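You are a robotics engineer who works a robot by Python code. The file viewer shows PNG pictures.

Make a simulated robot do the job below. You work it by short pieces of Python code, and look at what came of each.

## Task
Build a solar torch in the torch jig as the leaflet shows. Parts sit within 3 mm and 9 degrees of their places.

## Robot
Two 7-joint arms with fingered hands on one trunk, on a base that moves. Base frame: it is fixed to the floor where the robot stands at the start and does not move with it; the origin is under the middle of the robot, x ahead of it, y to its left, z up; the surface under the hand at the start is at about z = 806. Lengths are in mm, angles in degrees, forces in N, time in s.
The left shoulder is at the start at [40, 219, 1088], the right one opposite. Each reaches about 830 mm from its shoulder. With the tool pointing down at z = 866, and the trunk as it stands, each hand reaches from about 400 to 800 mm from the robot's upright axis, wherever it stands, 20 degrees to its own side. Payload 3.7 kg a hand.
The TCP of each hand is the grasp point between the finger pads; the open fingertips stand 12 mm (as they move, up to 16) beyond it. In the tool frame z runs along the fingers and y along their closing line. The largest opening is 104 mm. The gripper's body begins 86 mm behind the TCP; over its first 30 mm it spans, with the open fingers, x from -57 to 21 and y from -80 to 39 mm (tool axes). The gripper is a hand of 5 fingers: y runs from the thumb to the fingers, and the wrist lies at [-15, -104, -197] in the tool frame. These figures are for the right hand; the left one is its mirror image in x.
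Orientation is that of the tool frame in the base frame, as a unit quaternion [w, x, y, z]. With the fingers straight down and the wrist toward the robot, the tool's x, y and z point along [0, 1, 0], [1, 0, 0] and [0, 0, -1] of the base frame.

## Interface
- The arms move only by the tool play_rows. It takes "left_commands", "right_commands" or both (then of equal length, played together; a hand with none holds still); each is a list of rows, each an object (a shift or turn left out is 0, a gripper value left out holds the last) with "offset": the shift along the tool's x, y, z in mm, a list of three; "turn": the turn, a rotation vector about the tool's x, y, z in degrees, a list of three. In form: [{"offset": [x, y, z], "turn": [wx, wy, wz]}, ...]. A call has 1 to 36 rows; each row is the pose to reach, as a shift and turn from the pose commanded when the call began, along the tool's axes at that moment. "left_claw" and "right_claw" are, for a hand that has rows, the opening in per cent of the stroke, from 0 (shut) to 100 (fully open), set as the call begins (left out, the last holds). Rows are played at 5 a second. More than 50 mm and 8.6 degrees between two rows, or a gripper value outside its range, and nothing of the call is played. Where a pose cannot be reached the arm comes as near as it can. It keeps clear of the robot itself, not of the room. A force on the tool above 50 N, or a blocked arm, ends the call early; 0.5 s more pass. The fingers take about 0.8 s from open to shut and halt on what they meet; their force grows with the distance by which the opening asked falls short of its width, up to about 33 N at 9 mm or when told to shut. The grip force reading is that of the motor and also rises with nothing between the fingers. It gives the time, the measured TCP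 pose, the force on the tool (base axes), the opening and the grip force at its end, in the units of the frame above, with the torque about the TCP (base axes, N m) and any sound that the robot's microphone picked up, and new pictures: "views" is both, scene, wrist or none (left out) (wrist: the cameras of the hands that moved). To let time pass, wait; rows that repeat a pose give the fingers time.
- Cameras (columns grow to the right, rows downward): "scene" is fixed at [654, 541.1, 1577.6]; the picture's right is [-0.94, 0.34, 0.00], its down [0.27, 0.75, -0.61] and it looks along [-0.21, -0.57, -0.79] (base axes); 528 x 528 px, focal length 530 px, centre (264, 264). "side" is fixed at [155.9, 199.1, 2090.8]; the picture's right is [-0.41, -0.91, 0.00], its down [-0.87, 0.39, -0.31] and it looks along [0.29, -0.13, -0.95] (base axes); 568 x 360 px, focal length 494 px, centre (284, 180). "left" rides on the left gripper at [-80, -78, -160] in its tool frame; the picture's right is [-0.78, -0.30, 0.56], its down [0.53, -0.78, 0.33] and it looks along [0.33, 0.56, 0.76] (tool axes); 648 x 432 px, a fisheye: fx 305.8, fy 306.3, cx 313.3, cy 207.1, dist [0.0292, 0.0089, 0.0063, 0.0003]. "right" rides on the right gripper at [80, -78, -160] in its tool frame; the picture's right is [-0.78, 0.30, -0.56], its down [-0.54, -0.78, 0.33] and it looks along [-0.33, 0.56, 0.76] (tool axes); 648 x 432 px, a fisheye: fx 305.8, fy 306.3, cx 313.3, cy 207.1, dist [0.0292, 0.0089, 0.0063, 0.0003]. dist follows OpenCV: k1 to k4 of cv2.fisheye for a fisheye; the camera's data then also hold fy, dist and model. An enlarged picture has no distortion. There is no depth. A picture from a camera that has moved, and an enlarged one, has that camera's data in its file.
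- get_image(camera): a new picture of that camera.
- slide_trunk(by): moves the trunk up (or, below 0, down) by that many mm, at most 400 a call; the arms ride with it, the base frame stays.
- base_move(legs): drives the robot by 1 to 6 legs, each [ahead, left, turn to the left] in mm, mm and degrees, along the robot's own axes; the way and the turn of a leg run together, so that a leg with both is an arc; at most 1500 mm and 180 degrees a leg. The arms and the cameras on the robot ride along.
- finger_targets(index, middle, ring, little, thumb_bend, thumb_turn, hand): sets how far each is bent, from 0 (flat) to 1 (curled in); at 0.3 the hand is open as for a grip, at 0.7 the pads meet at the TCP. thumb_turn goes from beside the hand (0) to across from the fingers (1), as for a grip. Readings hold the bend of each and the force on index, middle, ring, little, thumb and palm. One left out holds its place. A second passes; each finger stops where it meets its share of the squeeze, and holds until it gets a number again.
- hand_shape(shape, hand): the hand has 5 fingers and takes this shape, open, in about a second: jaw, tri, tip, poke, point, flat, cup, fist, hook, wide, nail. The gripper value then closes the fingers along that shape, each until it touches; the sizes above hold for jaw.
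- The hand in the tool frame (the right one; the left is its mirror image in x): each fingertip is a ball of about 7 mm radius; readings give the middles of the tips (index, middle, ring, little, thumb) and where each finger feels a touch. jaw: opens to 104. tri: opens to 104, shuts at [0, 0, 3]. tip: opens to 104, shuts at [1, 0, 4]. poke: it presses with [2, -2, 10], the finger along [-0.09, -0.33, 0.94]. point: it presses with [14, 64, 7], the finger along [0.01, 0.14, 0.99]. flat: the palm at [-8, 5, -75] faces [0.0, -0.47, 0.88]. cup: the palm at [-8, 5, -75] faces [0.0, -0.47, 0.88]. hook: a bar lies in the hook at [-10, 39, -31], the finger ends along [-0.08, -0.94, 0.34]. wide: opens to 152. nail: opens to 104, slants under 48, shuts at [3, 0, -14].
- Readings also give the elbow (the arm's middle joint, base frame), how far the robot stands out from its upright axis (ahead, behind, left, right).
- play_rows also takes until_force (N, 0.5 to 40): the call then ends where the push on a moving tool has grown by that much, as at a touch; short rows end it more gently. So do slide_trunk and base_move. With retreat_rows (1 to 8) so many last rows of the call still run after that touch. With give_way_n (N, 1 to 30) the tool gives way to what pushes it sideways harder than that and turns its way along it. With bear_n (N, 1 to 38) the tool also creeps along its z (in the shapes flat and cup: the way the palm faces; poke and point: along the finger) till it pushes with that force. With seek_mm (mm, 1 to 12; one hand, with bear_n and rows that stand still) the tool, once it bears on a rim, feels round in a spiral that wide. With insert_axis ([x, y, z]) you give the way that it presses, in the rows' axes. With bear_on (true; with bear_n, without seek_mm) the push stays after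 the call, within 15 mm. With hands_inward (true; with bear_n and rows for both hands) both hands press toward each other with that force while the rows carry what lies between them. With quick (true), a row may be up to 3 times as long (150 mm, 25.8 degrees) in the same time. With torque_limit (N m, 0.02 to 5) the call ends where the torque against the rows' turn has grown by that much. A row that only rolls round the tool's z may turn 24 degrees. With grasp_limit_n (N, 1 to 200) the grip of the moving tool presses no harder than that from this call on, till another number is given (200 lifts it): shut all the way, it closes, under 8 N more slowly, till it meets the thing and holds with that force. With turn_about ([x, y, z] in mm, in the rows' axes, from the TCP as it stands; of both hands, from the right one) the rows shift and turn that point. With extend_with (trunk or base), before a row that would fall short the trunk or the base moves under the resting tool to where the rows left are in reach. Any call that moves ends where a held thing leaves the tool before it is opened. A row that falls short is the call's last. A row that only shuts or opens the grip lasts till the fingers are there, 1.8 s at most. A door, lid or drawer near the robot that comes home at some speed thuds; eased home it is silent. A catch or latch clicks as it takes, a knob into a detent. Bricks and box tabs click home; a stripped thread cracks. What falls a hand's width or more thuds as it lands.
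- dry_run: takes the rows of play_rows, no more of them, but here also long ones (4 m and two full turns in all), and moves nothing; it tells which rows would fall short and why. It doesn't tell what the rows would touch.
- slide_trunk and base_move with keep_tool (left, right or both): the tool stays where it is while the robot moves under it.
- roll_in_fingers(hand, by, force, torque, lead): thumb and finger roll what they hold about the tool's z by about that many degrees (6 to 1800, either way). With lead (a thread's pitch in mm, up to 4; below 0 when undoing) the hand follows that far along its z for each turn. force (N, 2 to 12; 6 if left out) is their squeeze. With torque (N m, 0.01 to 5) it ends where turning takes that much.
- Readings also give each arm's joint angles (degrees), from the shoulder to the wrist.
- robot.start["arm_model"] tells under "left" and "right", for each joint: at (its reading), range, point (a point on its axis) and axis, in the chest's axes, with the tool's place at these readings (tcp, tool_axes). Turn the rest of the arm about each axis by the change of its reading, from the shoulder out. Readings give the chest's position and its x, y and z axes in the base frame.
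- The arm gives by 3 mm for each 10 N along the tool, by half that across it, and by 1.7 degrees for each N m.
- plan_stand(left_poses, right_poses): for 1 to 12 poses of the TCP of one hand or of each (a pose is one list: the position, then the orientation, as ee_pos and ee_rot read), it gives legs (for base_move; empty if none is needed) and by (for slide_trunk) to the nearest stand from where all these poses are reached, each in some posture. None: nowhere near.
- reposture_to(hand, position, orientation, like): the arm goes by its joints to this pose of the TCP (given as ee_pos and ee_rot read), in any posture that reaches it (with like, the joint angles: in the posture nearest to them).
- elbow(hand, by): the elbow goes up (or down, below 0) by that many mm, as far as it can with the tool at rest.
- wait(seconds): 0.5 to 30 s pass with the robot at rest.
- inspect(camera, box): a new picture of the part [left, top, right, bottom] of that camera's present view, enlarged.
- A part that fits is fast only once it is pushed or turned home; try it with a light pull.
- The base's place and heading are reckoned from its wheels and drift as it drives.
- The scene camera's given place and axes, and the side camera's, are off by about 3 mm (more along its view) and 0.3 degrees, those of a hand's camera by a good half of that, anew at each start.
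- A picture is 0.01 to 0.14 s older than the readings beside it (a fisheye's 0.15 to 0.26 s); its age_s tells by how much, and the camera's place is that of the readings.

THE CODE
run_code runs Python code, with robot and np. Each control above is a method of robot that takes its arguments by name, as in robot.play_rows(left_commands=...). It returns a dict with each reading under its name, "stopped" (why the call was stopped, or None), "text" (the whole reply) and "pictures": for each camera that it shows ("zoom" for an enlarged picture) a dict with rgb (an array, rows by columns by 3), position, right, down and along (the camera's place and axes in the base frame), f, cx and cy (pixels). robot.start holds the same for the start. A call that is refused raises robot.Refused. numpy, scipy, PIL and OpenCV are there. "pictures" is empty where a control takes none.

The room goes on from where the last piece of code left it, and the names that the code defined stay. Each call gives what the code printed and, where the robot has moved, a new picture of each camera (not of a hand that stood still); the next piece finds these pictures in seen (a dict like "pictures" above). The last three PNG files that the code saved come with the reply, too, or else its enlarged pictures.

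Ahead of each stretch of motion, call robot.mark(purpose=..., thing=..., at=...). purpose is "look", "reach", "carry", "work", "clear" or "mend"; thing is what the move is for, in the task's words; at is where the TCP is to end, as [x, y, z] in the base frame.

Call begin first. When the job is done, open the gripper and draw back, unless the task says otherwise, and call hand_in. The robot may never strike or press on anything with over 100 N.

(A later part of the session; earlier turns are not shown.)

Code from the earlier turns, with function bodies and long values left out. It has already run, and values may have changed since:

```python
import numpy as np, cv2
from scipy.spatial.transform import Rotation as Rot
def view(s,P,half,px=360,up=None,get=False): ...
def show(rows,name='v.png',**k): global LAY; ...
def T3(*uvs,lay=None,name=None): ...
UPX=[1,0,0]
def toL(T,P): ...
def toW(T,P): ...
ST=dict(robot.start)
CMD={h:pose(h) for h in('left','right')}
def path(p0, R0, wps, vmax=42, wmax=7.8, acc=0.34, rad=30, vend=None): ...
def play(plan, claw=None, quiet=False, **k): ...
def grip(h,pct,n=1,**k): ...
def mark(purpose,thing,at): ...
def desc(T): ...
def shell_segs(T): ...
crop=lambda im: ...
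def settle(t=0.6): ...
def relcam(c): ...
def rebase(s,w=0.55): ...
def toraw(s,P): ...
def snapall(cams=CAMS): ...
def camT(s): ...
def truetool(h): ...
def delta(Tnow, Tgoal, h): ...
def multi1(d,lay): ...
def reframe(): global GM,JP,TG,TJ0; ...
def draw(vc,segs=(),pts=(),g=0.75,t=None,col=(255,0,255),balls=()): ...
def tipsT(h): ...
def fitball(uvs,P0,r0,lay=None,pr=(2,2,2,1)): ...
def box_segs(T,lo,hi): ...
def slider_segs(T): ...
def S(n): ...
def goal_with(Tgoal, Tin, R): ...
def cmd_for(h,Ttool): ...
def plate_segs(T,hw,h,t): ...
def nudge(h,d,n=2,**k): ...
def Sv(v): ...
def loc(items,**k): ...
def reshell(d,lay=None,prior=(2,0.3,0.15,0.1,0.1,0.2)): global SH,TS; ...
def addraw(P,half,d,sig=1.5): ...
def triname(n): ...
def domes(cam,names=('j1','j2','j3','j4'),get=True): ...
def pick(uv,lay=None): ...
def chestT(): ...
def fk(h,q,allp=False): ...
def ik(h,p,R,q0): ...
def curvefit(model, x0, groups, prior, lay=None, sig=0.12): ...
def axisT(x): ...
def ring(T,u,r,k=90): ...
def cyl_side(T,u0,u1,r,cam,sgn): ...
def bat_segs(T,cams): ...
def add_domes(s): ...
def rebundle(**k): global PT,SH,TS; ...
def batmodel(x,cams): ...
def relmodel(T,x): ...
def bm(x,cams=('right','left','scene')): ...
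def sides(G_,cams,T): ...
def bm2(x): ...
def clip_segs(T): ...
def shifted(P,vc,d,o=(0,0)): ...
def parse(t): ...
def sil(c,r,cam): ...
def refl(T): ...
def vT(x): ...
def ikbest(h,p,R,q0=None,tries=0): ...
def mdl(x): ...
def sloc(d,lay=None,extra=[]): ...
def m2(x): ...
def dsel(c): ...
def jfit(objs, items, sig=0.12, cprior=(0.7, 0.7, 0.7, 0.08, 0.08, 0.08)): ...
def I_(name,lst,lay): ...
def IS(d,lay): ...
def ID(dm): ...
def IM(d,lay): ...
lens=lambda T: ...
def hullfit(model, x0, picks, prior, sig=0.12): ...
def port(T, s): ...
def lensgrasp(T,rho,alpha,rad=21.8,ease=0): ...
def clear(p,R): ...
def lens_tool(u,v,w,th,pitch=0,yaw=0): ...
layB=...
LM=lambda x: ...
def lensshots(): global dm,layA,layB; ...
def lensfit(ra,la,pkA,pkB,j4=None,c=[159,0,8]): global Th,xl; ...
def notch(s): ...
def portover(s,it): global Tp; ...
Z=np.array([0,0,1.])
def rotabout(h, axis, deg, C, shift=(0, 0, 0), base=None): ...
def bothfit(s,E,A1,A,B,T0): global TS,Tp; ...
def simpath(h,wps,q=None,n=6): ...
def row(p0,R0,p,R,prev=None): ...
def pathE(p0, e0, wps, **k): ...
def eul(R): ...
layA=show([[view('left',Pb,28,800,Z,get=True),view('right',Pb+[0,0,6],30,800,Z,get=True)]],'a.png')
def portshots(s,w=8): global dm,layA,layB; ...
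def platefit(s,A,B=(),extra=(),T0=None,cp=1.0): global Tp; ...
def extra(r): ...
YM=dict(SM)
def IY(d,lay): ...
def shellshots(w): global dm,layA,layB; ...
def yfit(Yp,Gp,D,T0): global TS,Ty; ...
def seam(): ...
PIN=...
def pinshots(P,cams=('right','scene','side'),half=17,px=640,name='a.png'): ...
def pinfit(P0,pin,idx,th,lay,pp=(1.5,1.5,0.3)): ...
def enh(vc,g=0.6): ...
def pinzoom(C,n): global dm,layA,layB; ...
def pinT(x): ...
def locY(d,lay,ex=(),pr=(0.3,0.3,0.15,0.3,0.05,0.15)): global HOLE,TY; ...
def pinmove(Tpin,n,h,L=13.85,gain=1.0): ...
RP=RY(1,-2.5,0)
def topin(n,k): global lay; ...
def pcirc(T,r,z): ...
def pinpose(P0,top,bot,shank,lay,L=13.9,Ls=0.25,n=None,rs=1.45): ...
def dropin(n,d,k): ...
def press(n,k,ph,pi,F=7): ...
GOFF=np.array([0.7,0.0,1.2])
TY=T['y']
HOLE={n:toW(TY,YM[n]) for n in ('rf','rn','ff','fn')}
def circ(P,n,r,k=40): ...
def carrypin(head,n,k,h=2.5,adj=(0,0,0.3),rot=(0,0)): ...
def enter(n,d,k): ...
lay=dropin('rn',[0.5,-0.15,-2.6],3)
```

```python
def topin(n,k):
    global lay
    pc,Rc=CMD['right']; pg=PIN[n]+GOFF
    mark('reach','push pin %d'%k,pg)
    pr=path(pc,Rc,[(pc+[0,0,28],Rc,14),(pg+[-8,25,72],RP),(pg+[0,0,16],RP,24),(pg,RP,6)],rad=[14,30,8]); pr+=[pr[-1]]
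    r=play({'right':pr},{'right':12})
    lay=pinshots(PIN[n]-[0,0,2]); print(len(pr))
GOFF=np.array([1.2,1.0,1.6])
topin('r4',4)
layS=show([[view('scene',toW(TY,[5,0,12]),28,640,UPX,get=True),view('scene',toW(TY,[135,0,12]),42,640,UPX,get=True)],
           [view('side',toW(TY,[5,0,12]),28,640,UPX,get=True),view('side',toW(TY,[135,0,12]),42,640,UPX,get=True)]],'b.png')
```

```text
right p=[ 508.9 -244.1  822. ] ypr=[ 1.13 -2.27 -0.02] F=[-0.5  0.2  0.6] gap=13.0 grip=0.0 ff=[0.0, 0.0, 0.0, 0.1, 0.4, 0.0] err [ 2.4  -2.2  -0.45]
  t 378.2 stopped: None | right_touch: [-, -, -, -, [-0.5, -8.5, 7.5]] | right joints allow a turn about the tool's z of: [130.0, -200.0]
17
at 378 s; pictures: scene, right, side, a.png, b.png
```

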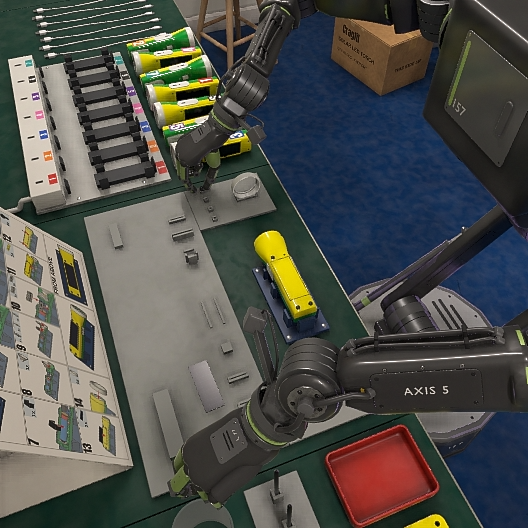

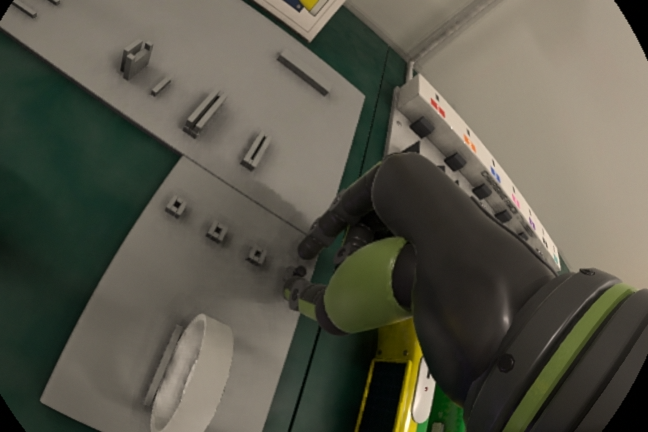

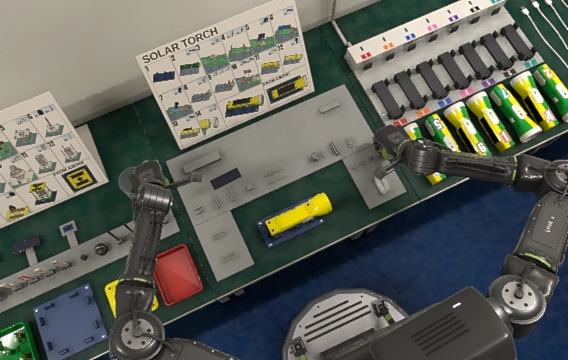

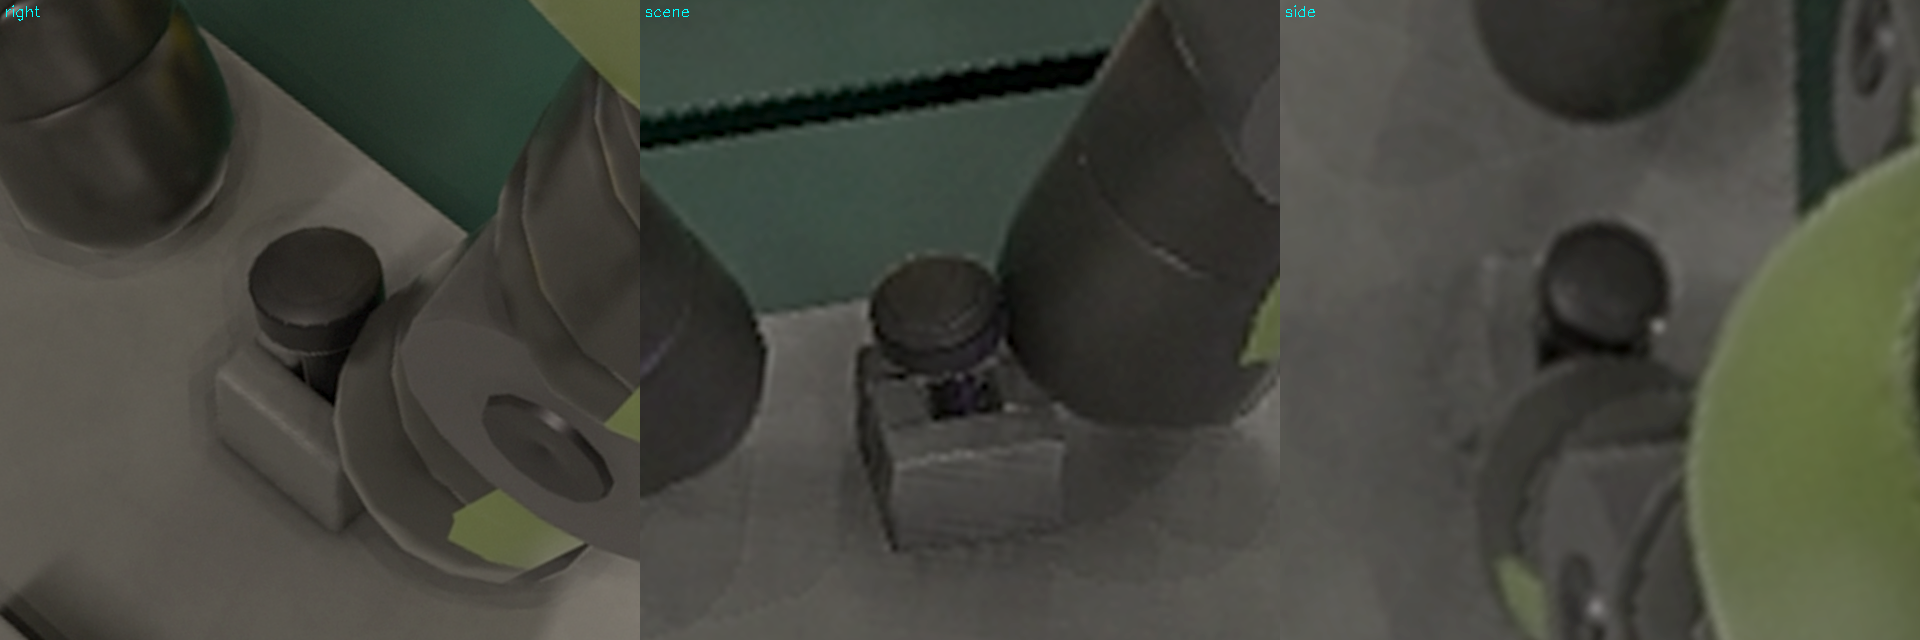

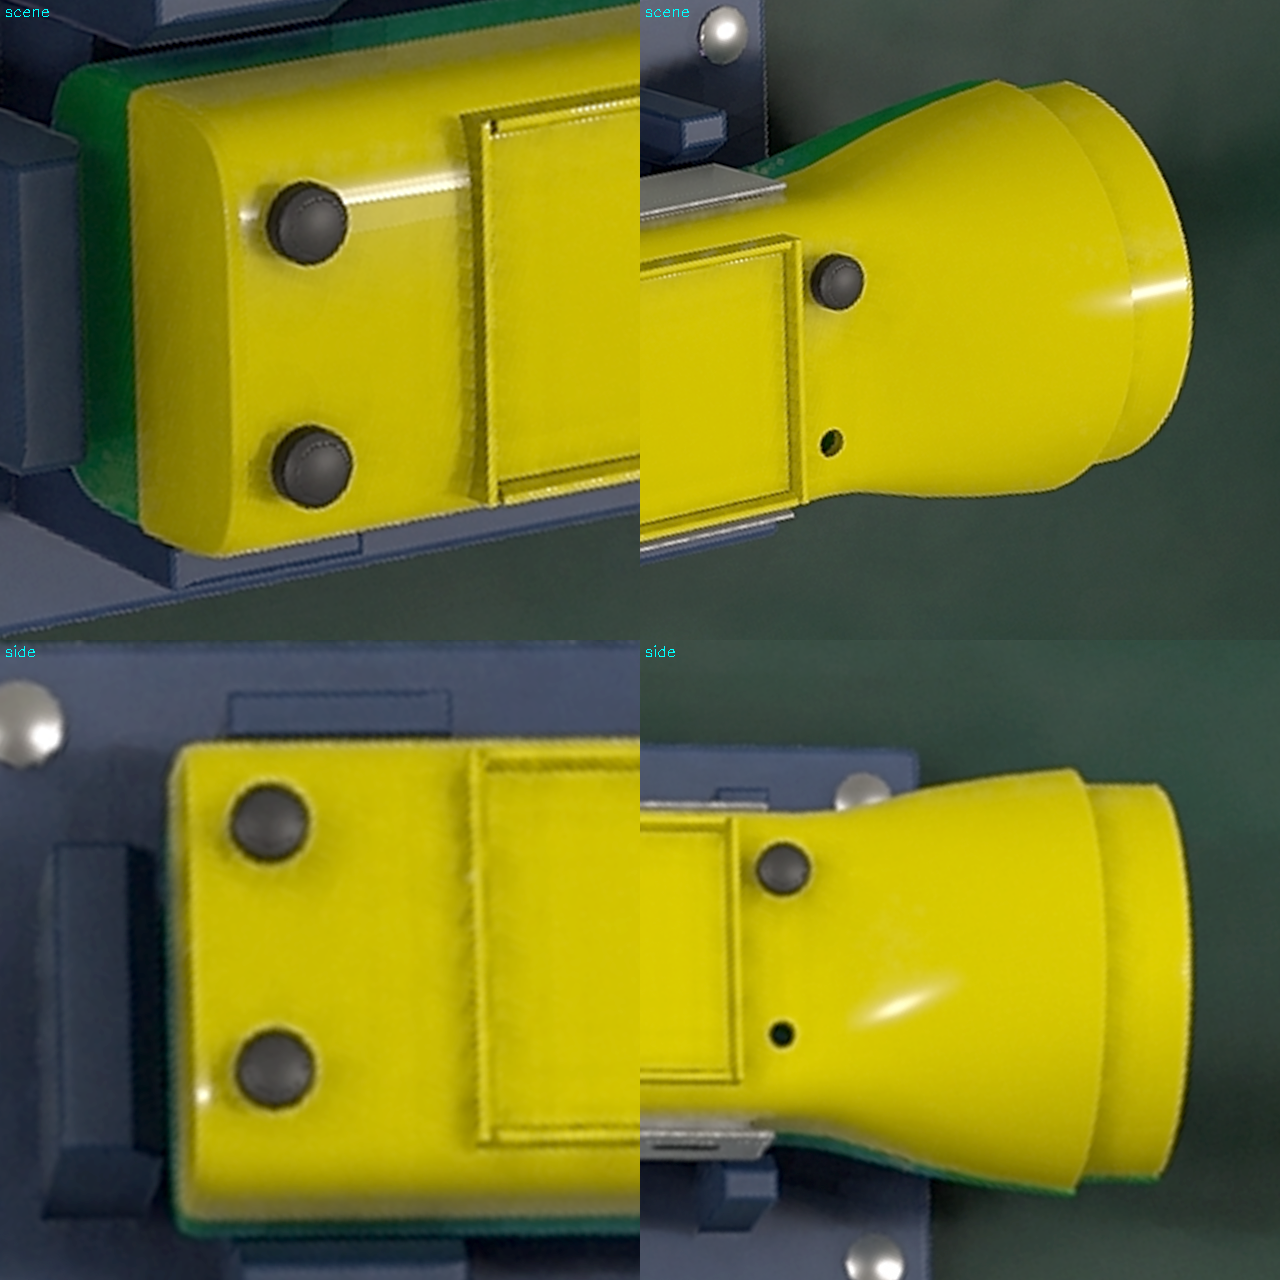

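```python
YM['hrn']=(0.55,-11.0,18.95); YM['hrf']=(0.5,11.2,19.0)
T=jfit({'y':(TY,(1,1,0.2,0.3,0.1,0.3))},IY({'fn':[(831,442),(782,1034)]},layS)); TY=T['y']; print(desc(TY)); HOLE={n:toW(TY,YM[n]) for n in ('rf','rn','ff','fn')}
for a,b in (((312,224),(271,821)),((317,467),(276,1070)),((842,282),(784,868))): print(toL(TY,T3(a,b,lay=layS)[0]))
Pp=pinfit(PIN['r4'],[(315,277),(936,304),(1604,283)],[(110,125),(641,370),(1600,0)],[(480,440),(1137,290)],lay)
```

```text
y d [ 0.04 -0.07 -0.04  0.02  0.02 -0.01] sd [0.12 0.51 0.17 0.3  0.09 0.26]
 res [0.06 0.05]
p=[431.25 117.32 842.69] rot=[  0.21  -0.12 -88.46]
[ 0.45 11.03 18.8 ]
[  0.41 -11.02  18.62]
[110.74  10.66  18.97]
 shot right [-0.6  -0.23  2.78  0.01 -0.03 -0.03]
  pin d [ 1.47  0.42  0.02 -0.    0.    0.  ] sd [0.09 0.14 0.2  1.   1.   1.  ]
  i d [-0.09  0.25 -0.33  0.    0.   -0.  ] sd [0.11 0.19 0.32 1.   1.   1.  ]
  t d [ 0.59  1.13 -1.2   0.    0.    0.  ] sd [0.14 0.35 0.5  1.   1.   1.  ]
 res [0.24 0.17 0.06 0.11 0.37 0.2  0.44 0.52]
pin [ 506.77 -242.48  820.87] index-pin [16.01 -0.21 -1.96] thumb-pin [-11.41  -0.97  -2.74] [ 3.6  -2.64 -2.63]
pin in tool [ 2.12 -3.24 -1.18] tips in tool [[  1.6   12.67   1.4 ]
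 [  1.38 -14.77   1.11]]
at 378 s; pictures: a.png
```

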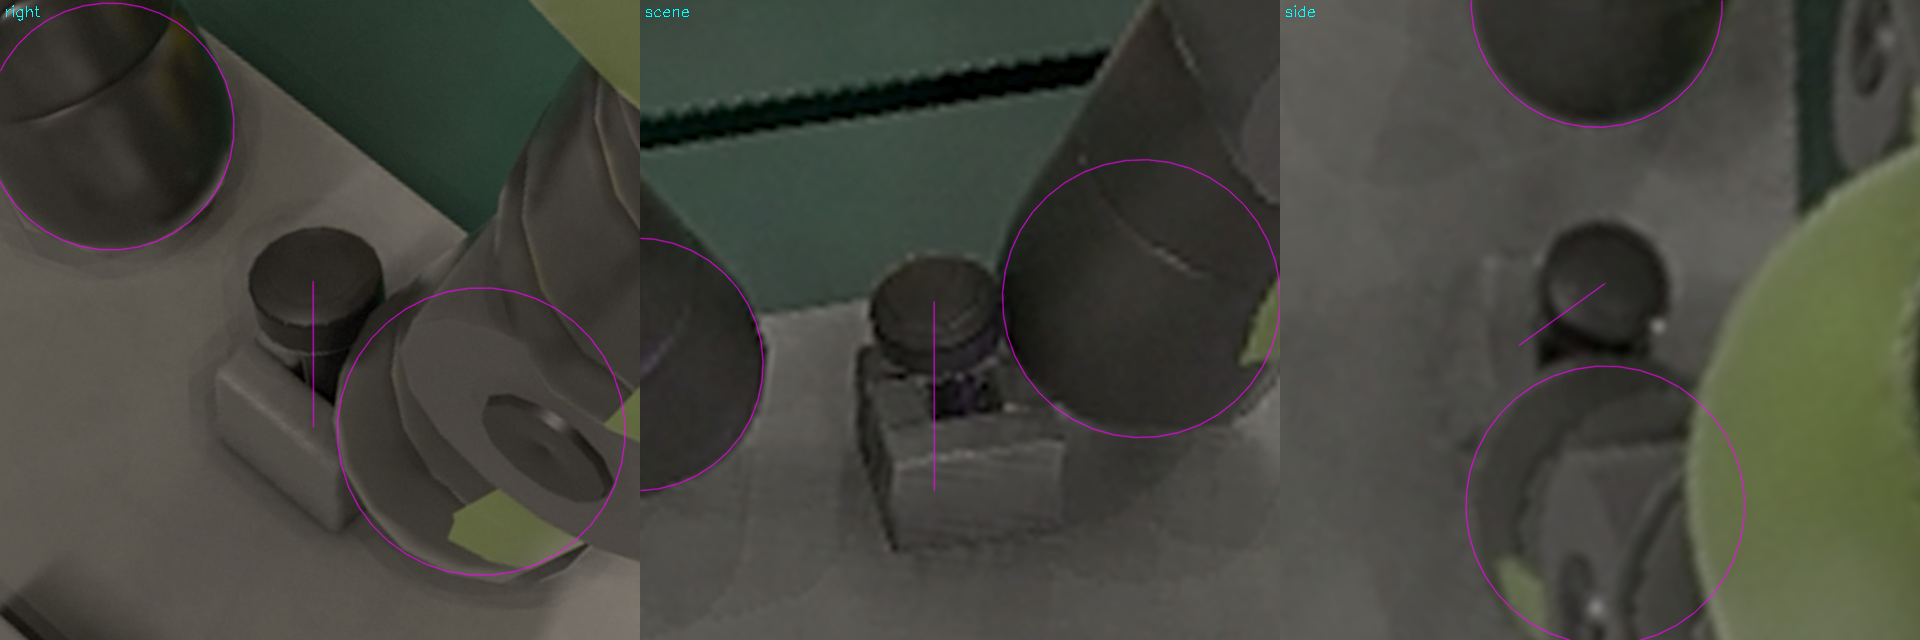

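```python
Cc=Pp+[2.3,-0.6,-2.35]
pg,Rg=rotabout('right',[0,1,0],4,Cc,[-2.6,0.25,1.0]); print(pg-CMD['right'][0],eul(Rg))
r=play({'right':[(pg,Rg),(pg,Rg)]})
r=grip('right',0,n=1,grasp_limit_n=2)
lay=pinshots(PIN['r4']-[0,0,2]); print(ST['right_fingertips'])
```

```text
[-2.51  0.25  0.93] [1.   1.5  0.07]
right p=[ 507.9 -243.7  823.4] ypr=[1.3 1.7 0.1] F=[ 0.3 -0.2 -0.1] gap=13.3 grip=0.0 ff=[0.0, 0.0, 0.1, 0.1, 0.0, 0.1] err [ 3.91 -2.05  0.02]
  t 379.1 stopped: None | right joints allow a turn about the tool's z of: [130.0, -200.0]
right p=[ 507.5 -243.2  823.6] ypr=[1.3 1.7 0.1] F=[-0.1  0.8  1.2] gap=2.3 grip=2.4 ff=[1.5, 0.0, 0.0, 0.0, 2.4, 0.0] err [ 3.51 -1.55  0.22]
  t 380.2 stopped: None | left_mean force: [0.11, -0.05, 0.01] | right_mean force: [-0.41, -0.18, 0.25] | right_touch: [[1.4, 3.9, 4.3], -, -, -, [1.5, -2.1, 4.4]] | right joints allow a turn about the tool's z of: [130.0, -200.0]
[[0.2, 10.5, 4.4], [-8.1, -2.6, -49.4], [-25.5, -7.3, -58.0], [-36.3, -8.5, -63.2], [-0.2, -9.5, 2.6]]
at 380 s; pictures: scene, right, side, a.png
```

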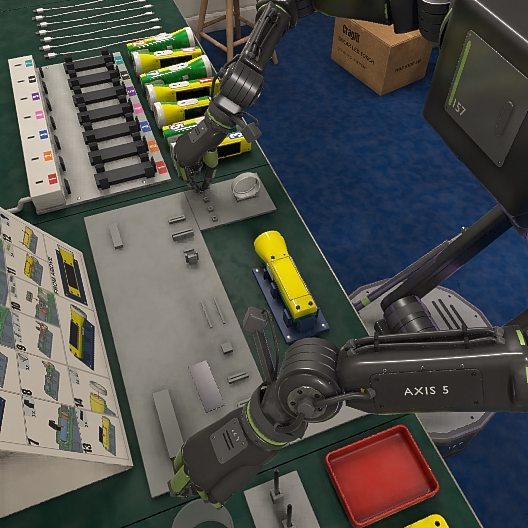

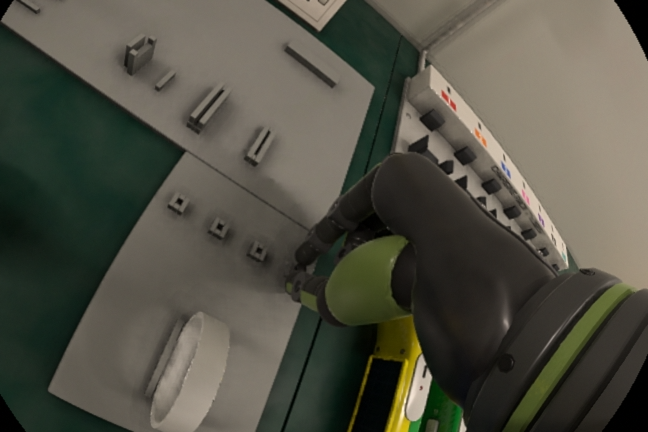

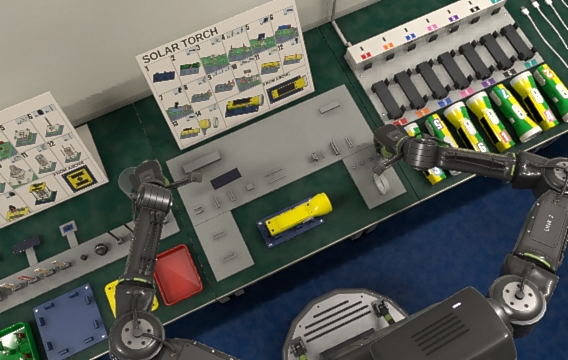

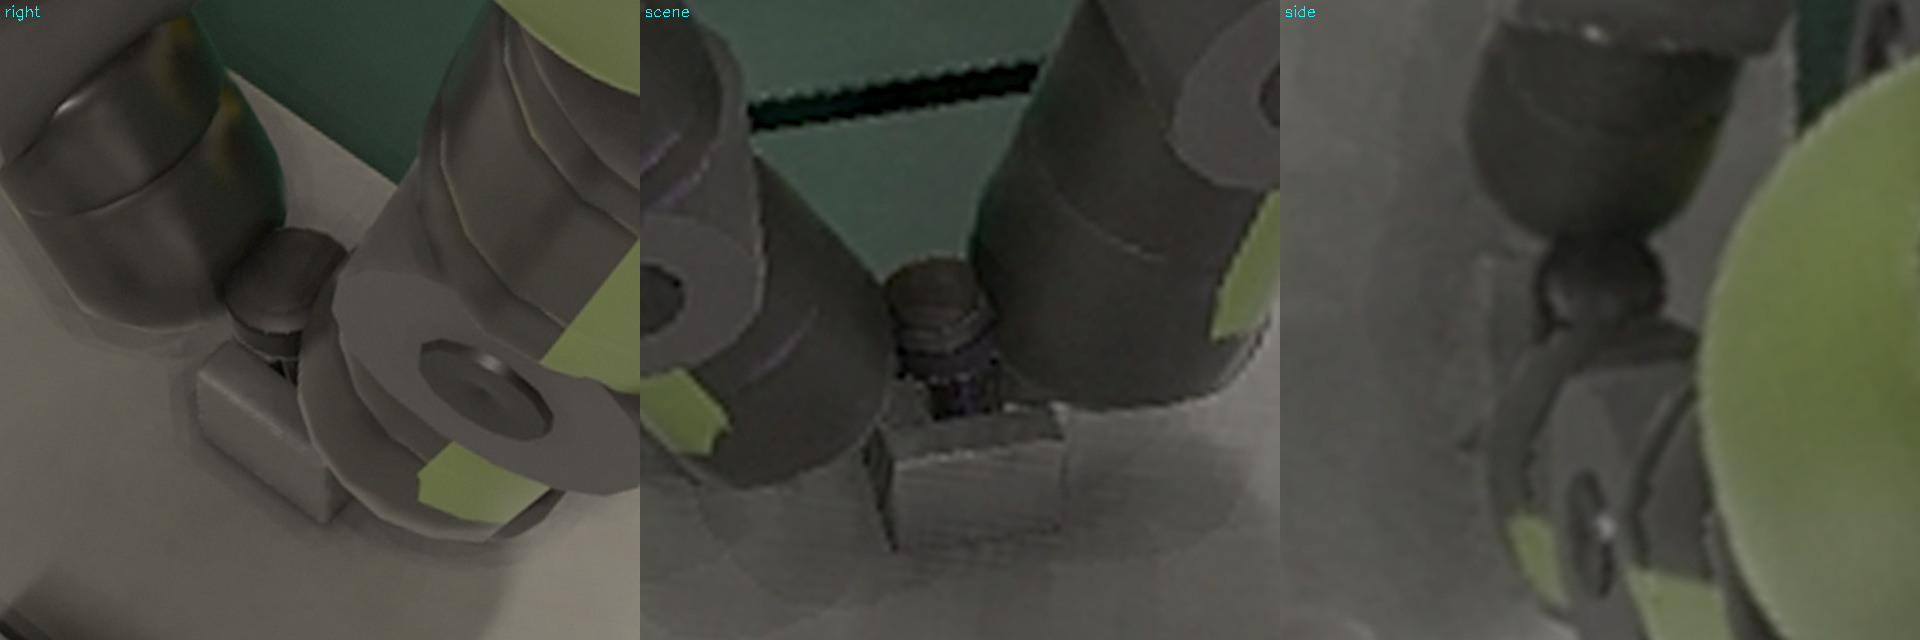

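```python
mark('carry','push pin 4',HOLE['fn']+[0,0,14])
p0,R0=CMD['right']
r=play({'right':[(p0+np.array([-0.3,0,5])*f,R0) for f in (0.25,0.6,1,1,1)]})
lay=pinshots(PIN['r4']+[0,0,1]); print(ST['right_fingertips'])
```

```text
right p=[ 504.  -242.3  828. ] ypr=[1.14 1.7  0.1 ] F=[ 0.  -0.7 -0.4] gap=2.3 grip=2.1 ff=[2.3, 0.0, 0.0, 0.0, 1.6, 0.1] err [ 0.31 -0.65 -0.38]
  t 381.3 stopped: None | left_mean force: [-0.14, 0.04, -0.08] | right_mean force: [0.28, 0.66, -0.12] | right_touch: [[0.5, 4.4, 4.5], -, -, -, [-0.7, -3.7, 3.1]] | right joints allow a turn about the tool's z of: [130.0, -200.0]
[[0.2, 10.5, 4.4], [-8.1, -2.6, -49.4], [-25.5, -7.3, -58.0], [-36.3, -8.5, -63.2], [-0.2, -9.5, 2.6]]
at 381 s; pictures: scene, right, side, a.png
```

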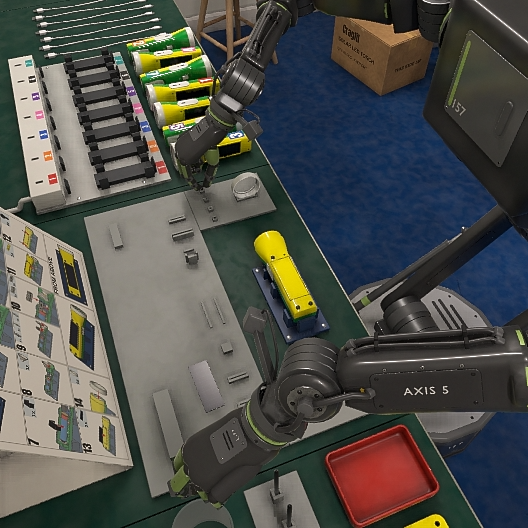

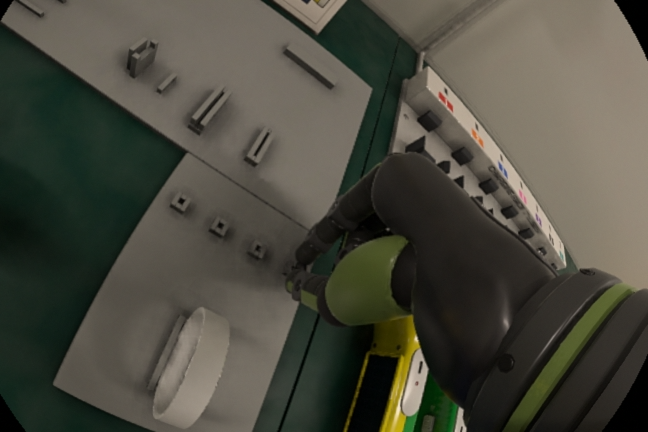

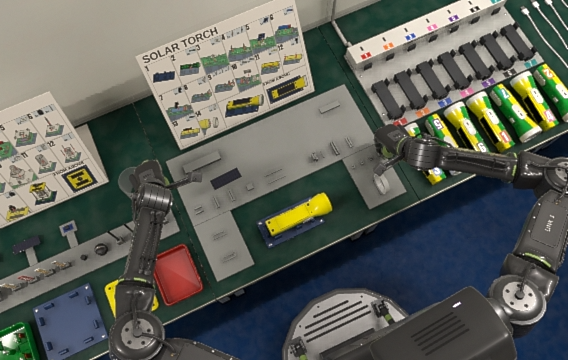

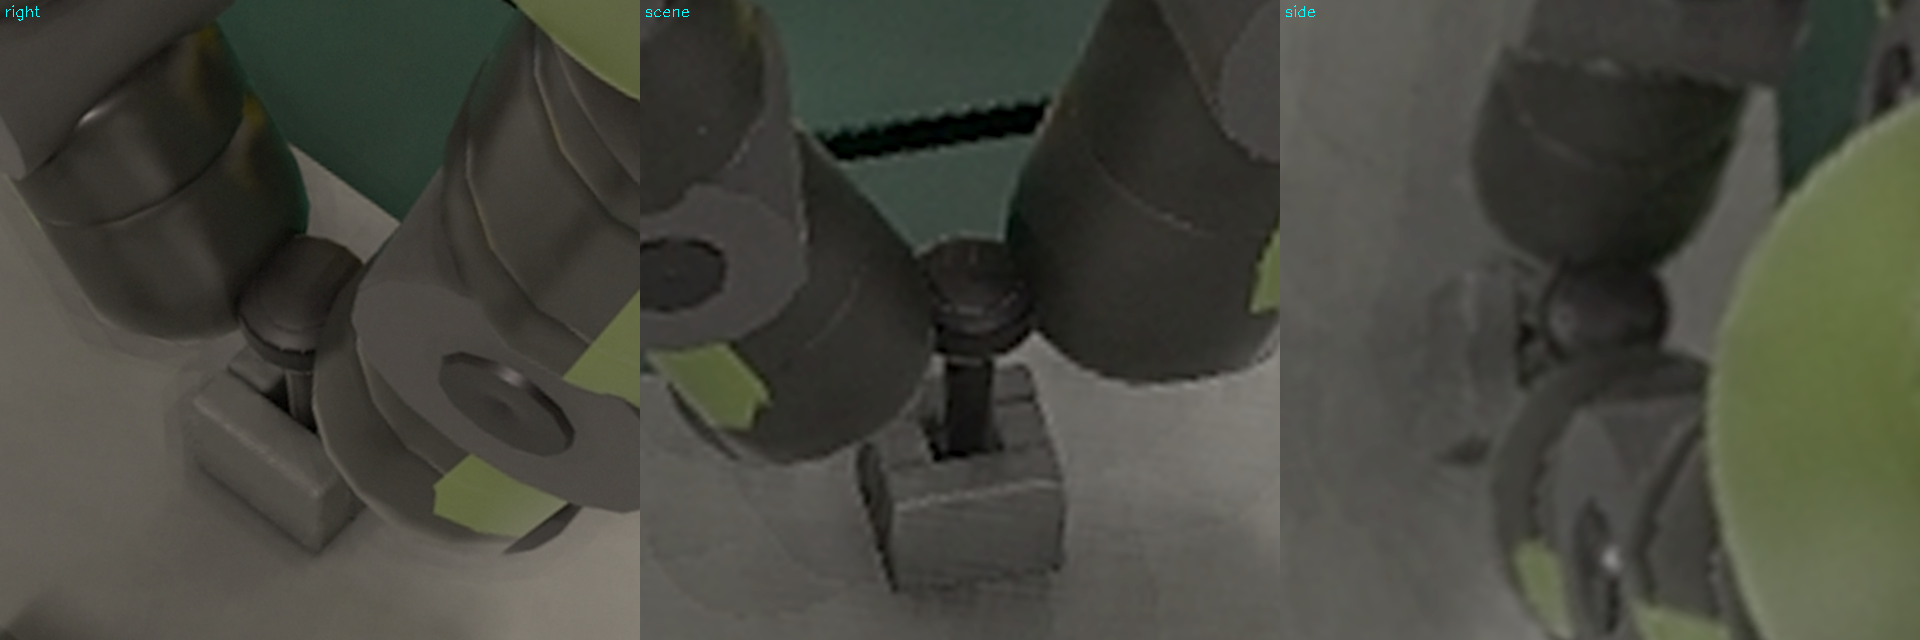

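```python
head,_=T3((968,286),(1607,307),lay=lay); print(head,_)
def carrypin(head,n,k,h=2.5,adj=(0,0,0.3),rot=(0,0),lift=25):
    pc,Rc=CMD['right']; Q=Rot.from_euler('xy',rot,degrees=True).as_matrix(); Rg=Q@Rc
    pg=HOLE[n]+[0,0,h+13.85]+Q@(pc-head)+adj
    pr=path(pc,Rc,[(pc+[0,0,lift],Rc,8),(pc+[-10,35,lift+48],Rc),(pg+[0,-8,24],Rg),(pg,Rg,7)],rad=[12,35,14]); pr+=[pr[-1]]*2
    mark('carry','push pin %d'%k,pg-[0,0,h+3.5])
    r=play({'right':pr}); snapall(); pinzoom(HOLE[n]+[0,0,h+13.85],n); return r
r=carrypin(head,'fn',4,rot=(1,-2),adj=(-0.5,0,0))
```

```text
[ 505.09 -242.11  825.09] [0.08 0.08]
right p=[420.3   5.3 877.7] ypr=[1.62 0.15 0.81] F=[ 0.4 -1.   0.5] gap=6.5 grip=2.2 ff=[1.8, 0.1, 0.1, 0.0, 1.8, 0.0] err [-0.84 -1.85 -0.93]
  t 384.6 stopped: None | left_mean force: [0.1, 0.0, -0.13] | right_mean force: [0.36, -0.51, 0.39] | right_touch: [[1.4, 3.7, 2.5], -, -, -, [1.0, -2.7, 3.3]] | right joints allow a turn about the tool's z of: [80.0, -240.0]
right domes [('j3', [0.32, 0.05])]
at 385 s; pictures: scene, right, side, a.png, b.png
```

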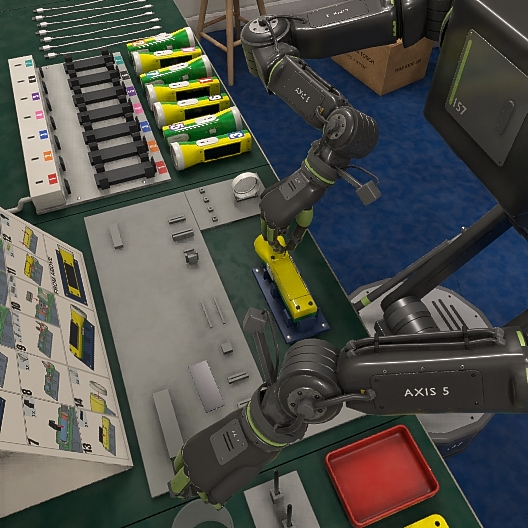

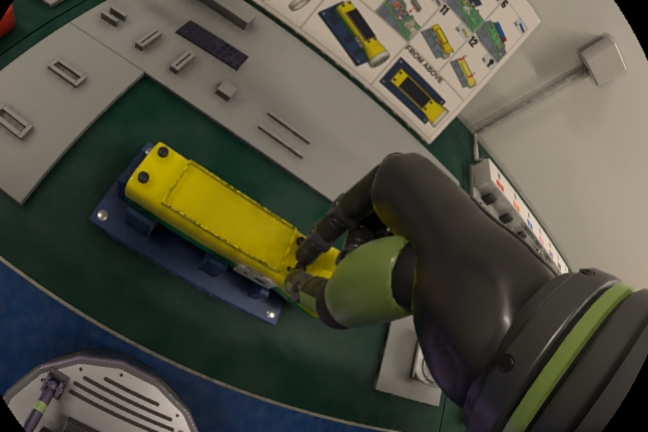

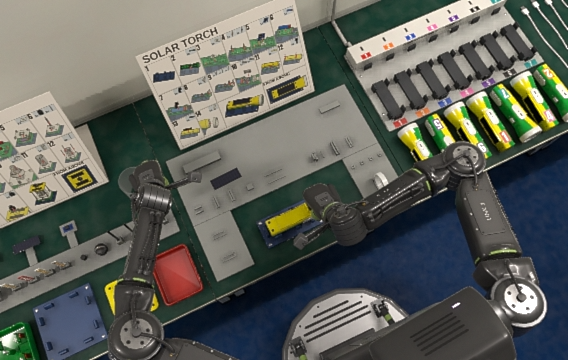

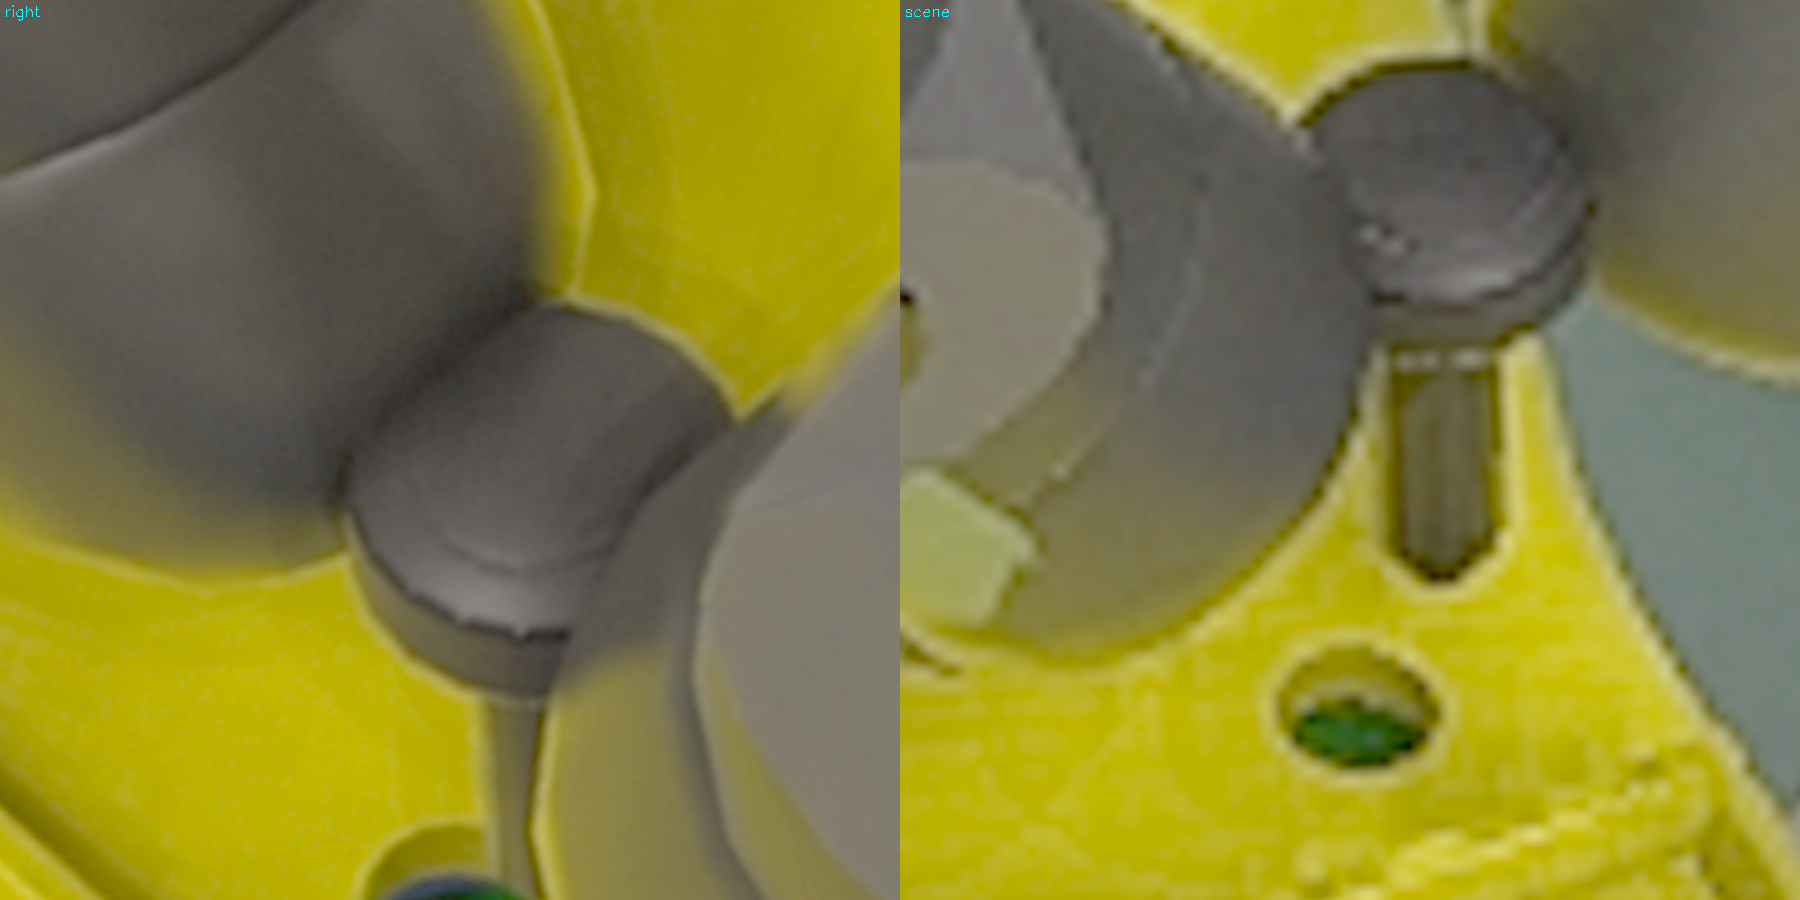

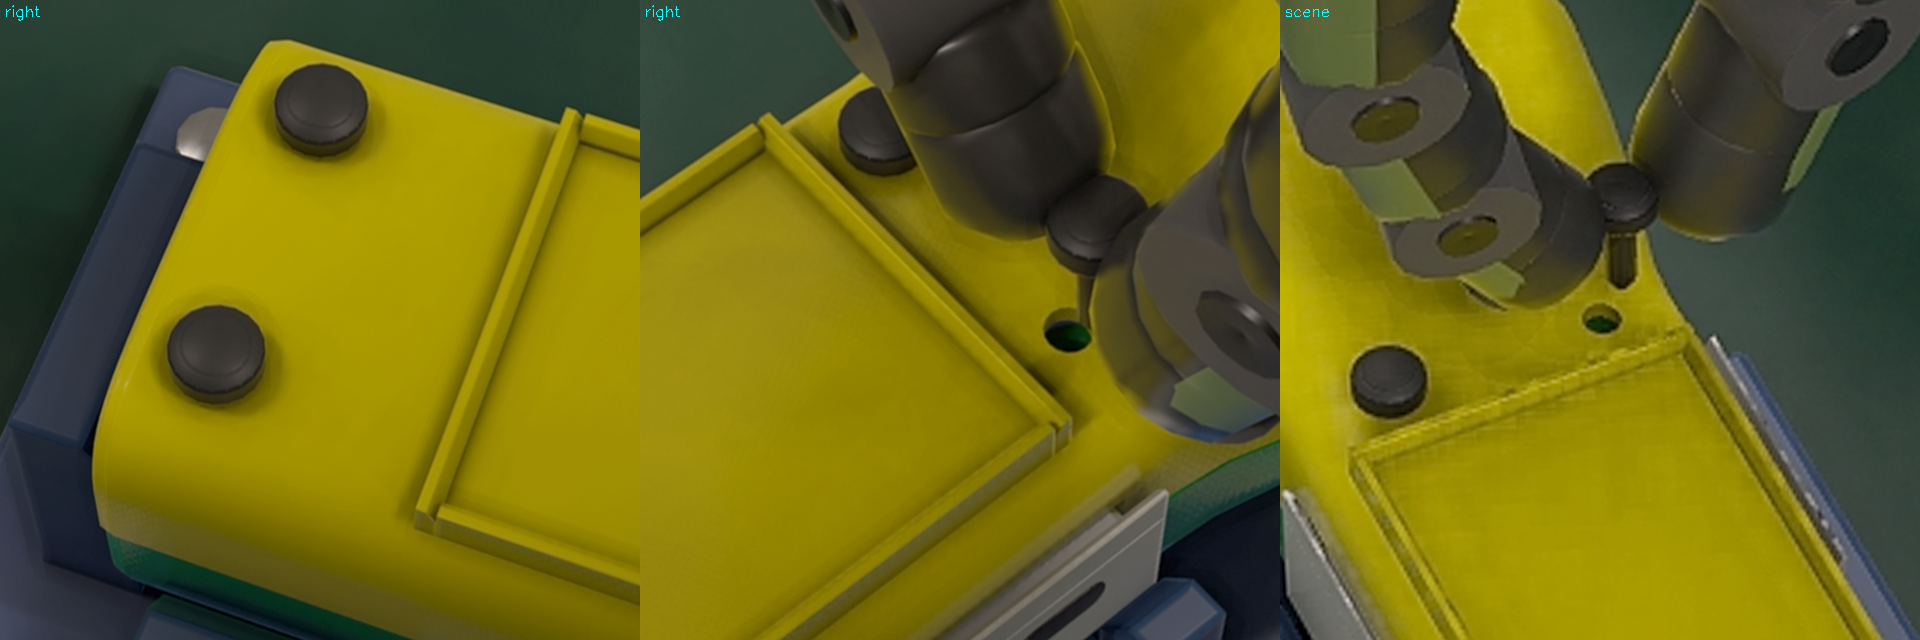

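```python
YM['hrn']=(0.42,-11.02,18.75); YM['hrf']=(0.45,11.03,18.8); YM['hff']=(110.75,10.6,18.9)
locY({'fn':[(1068,329),(1602,318)],'hrn':(216,349),'hrf':(321,104),'hff':(1389,376),'Fff':(768,114),'Ffn':(1072,420)},layB)
Tpin=pinpose(HOLE['fn']+[-2,-1,17],[(550,305),(620,318),(680,352),(728,410),(345,485),(375,560),(445,615),(525,636),(1305,125),(1365,75),(1440,60),(1495,70),(1592,205),(1555,262),(1490,297),(1400,302)],
  [(355,590),(405,655),(480,692),(1505,342),(1560,310)],[(483,730),(487,800),(492,860),(1502,400),(1502,470),(1498,530),(1388,430),(1388,520),(1445,585)],layA,n='fn',rs=1.35,L=13.3)
```

```text
shot right [-0.09 -0.01  0.12 -0.01 -0.04  0.07]
  y d [-0.05 -0.07  0.08 -0.05 -0.01 -0.05] sd [0.11 0.14 0.13 0.24 0.05 0.08]
 res [0.04 0.09 0.11 0.09 0.05 0.05 0.11 0.26]
p=[431.18 117.37 842.77] rot=[  0.16  -0.09 -88.51]
pin [420.97   6.66 876.62] [-1.78  1.43 13.12  3.48  3.38  0.09  0.02 -0.02] sd [0.13 0.28 0.37 0.41 0.35 0.16 0.03 0.04 0.29 0.18 0.26] 
 res [-0.03 -0.03 -0.04  0.02 -0.02 -0.03 -0.02  0.02 -0.02  0.   -0.01 -0.05  0.07  0.04  0.04  0.08  0.05 -0.03 -0.07 -0.24 -0.12 -0.    0.02  0.01 -0.02 -0.04
 -0.14 -0.14 -0.1  -0.03]
head-hole [-2.03 -0.15 17.46] tip-hole [-2.36 -0.55  4.35]
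at 385 s; pictures: a.png
```

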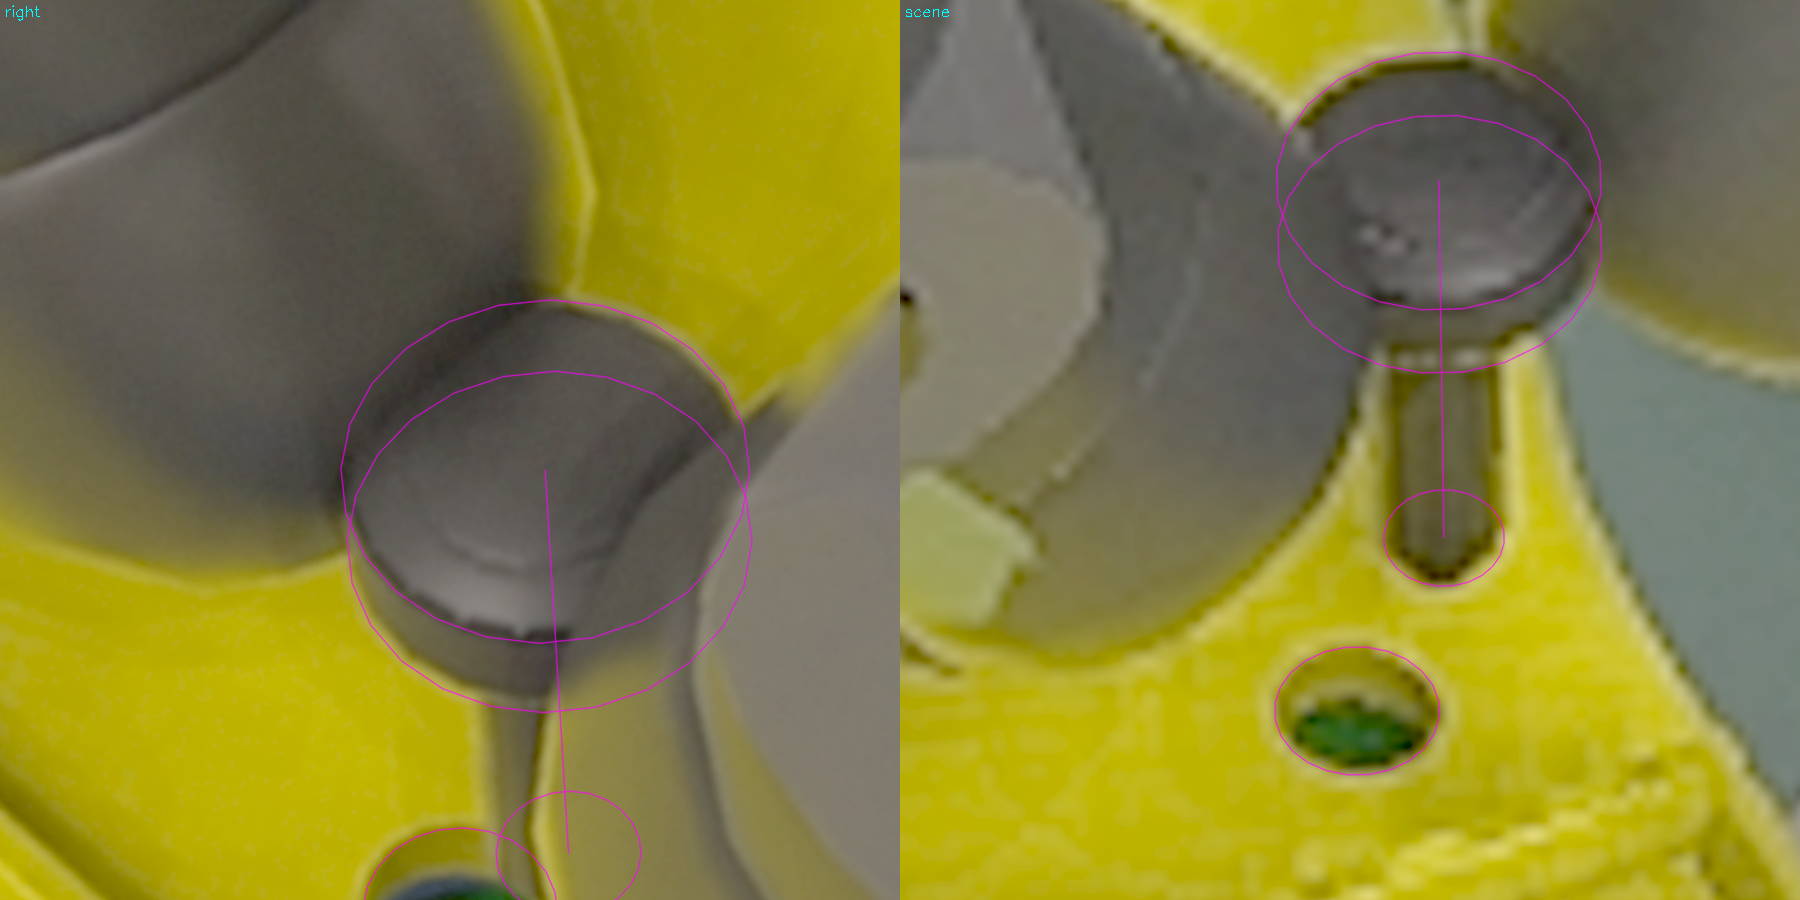

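```python
lay=enter('fn',[2.1,0.45,-4.6],4)
```

```text
right p=[423.8   6.1 873. ] ypr=[1.62 0.15 0.81] F=[0.2 0.4 0.2] gap=4.9 grip=1.7 ff=[1.7, 0.1, 0.0, 0.0, 1.7, 0.1] err [ 0.56 -1.5  -1.03]
  t 385.8 stopped: None | right_touch: [[0.0, 3.1, 4.0], -, -, -, [-0.1, -3.8, 3.2]] | right joints allow a turn about the tool's z of: [90.0, -240.0]
at 386 s; pictures: scene, right, side, a.png
```

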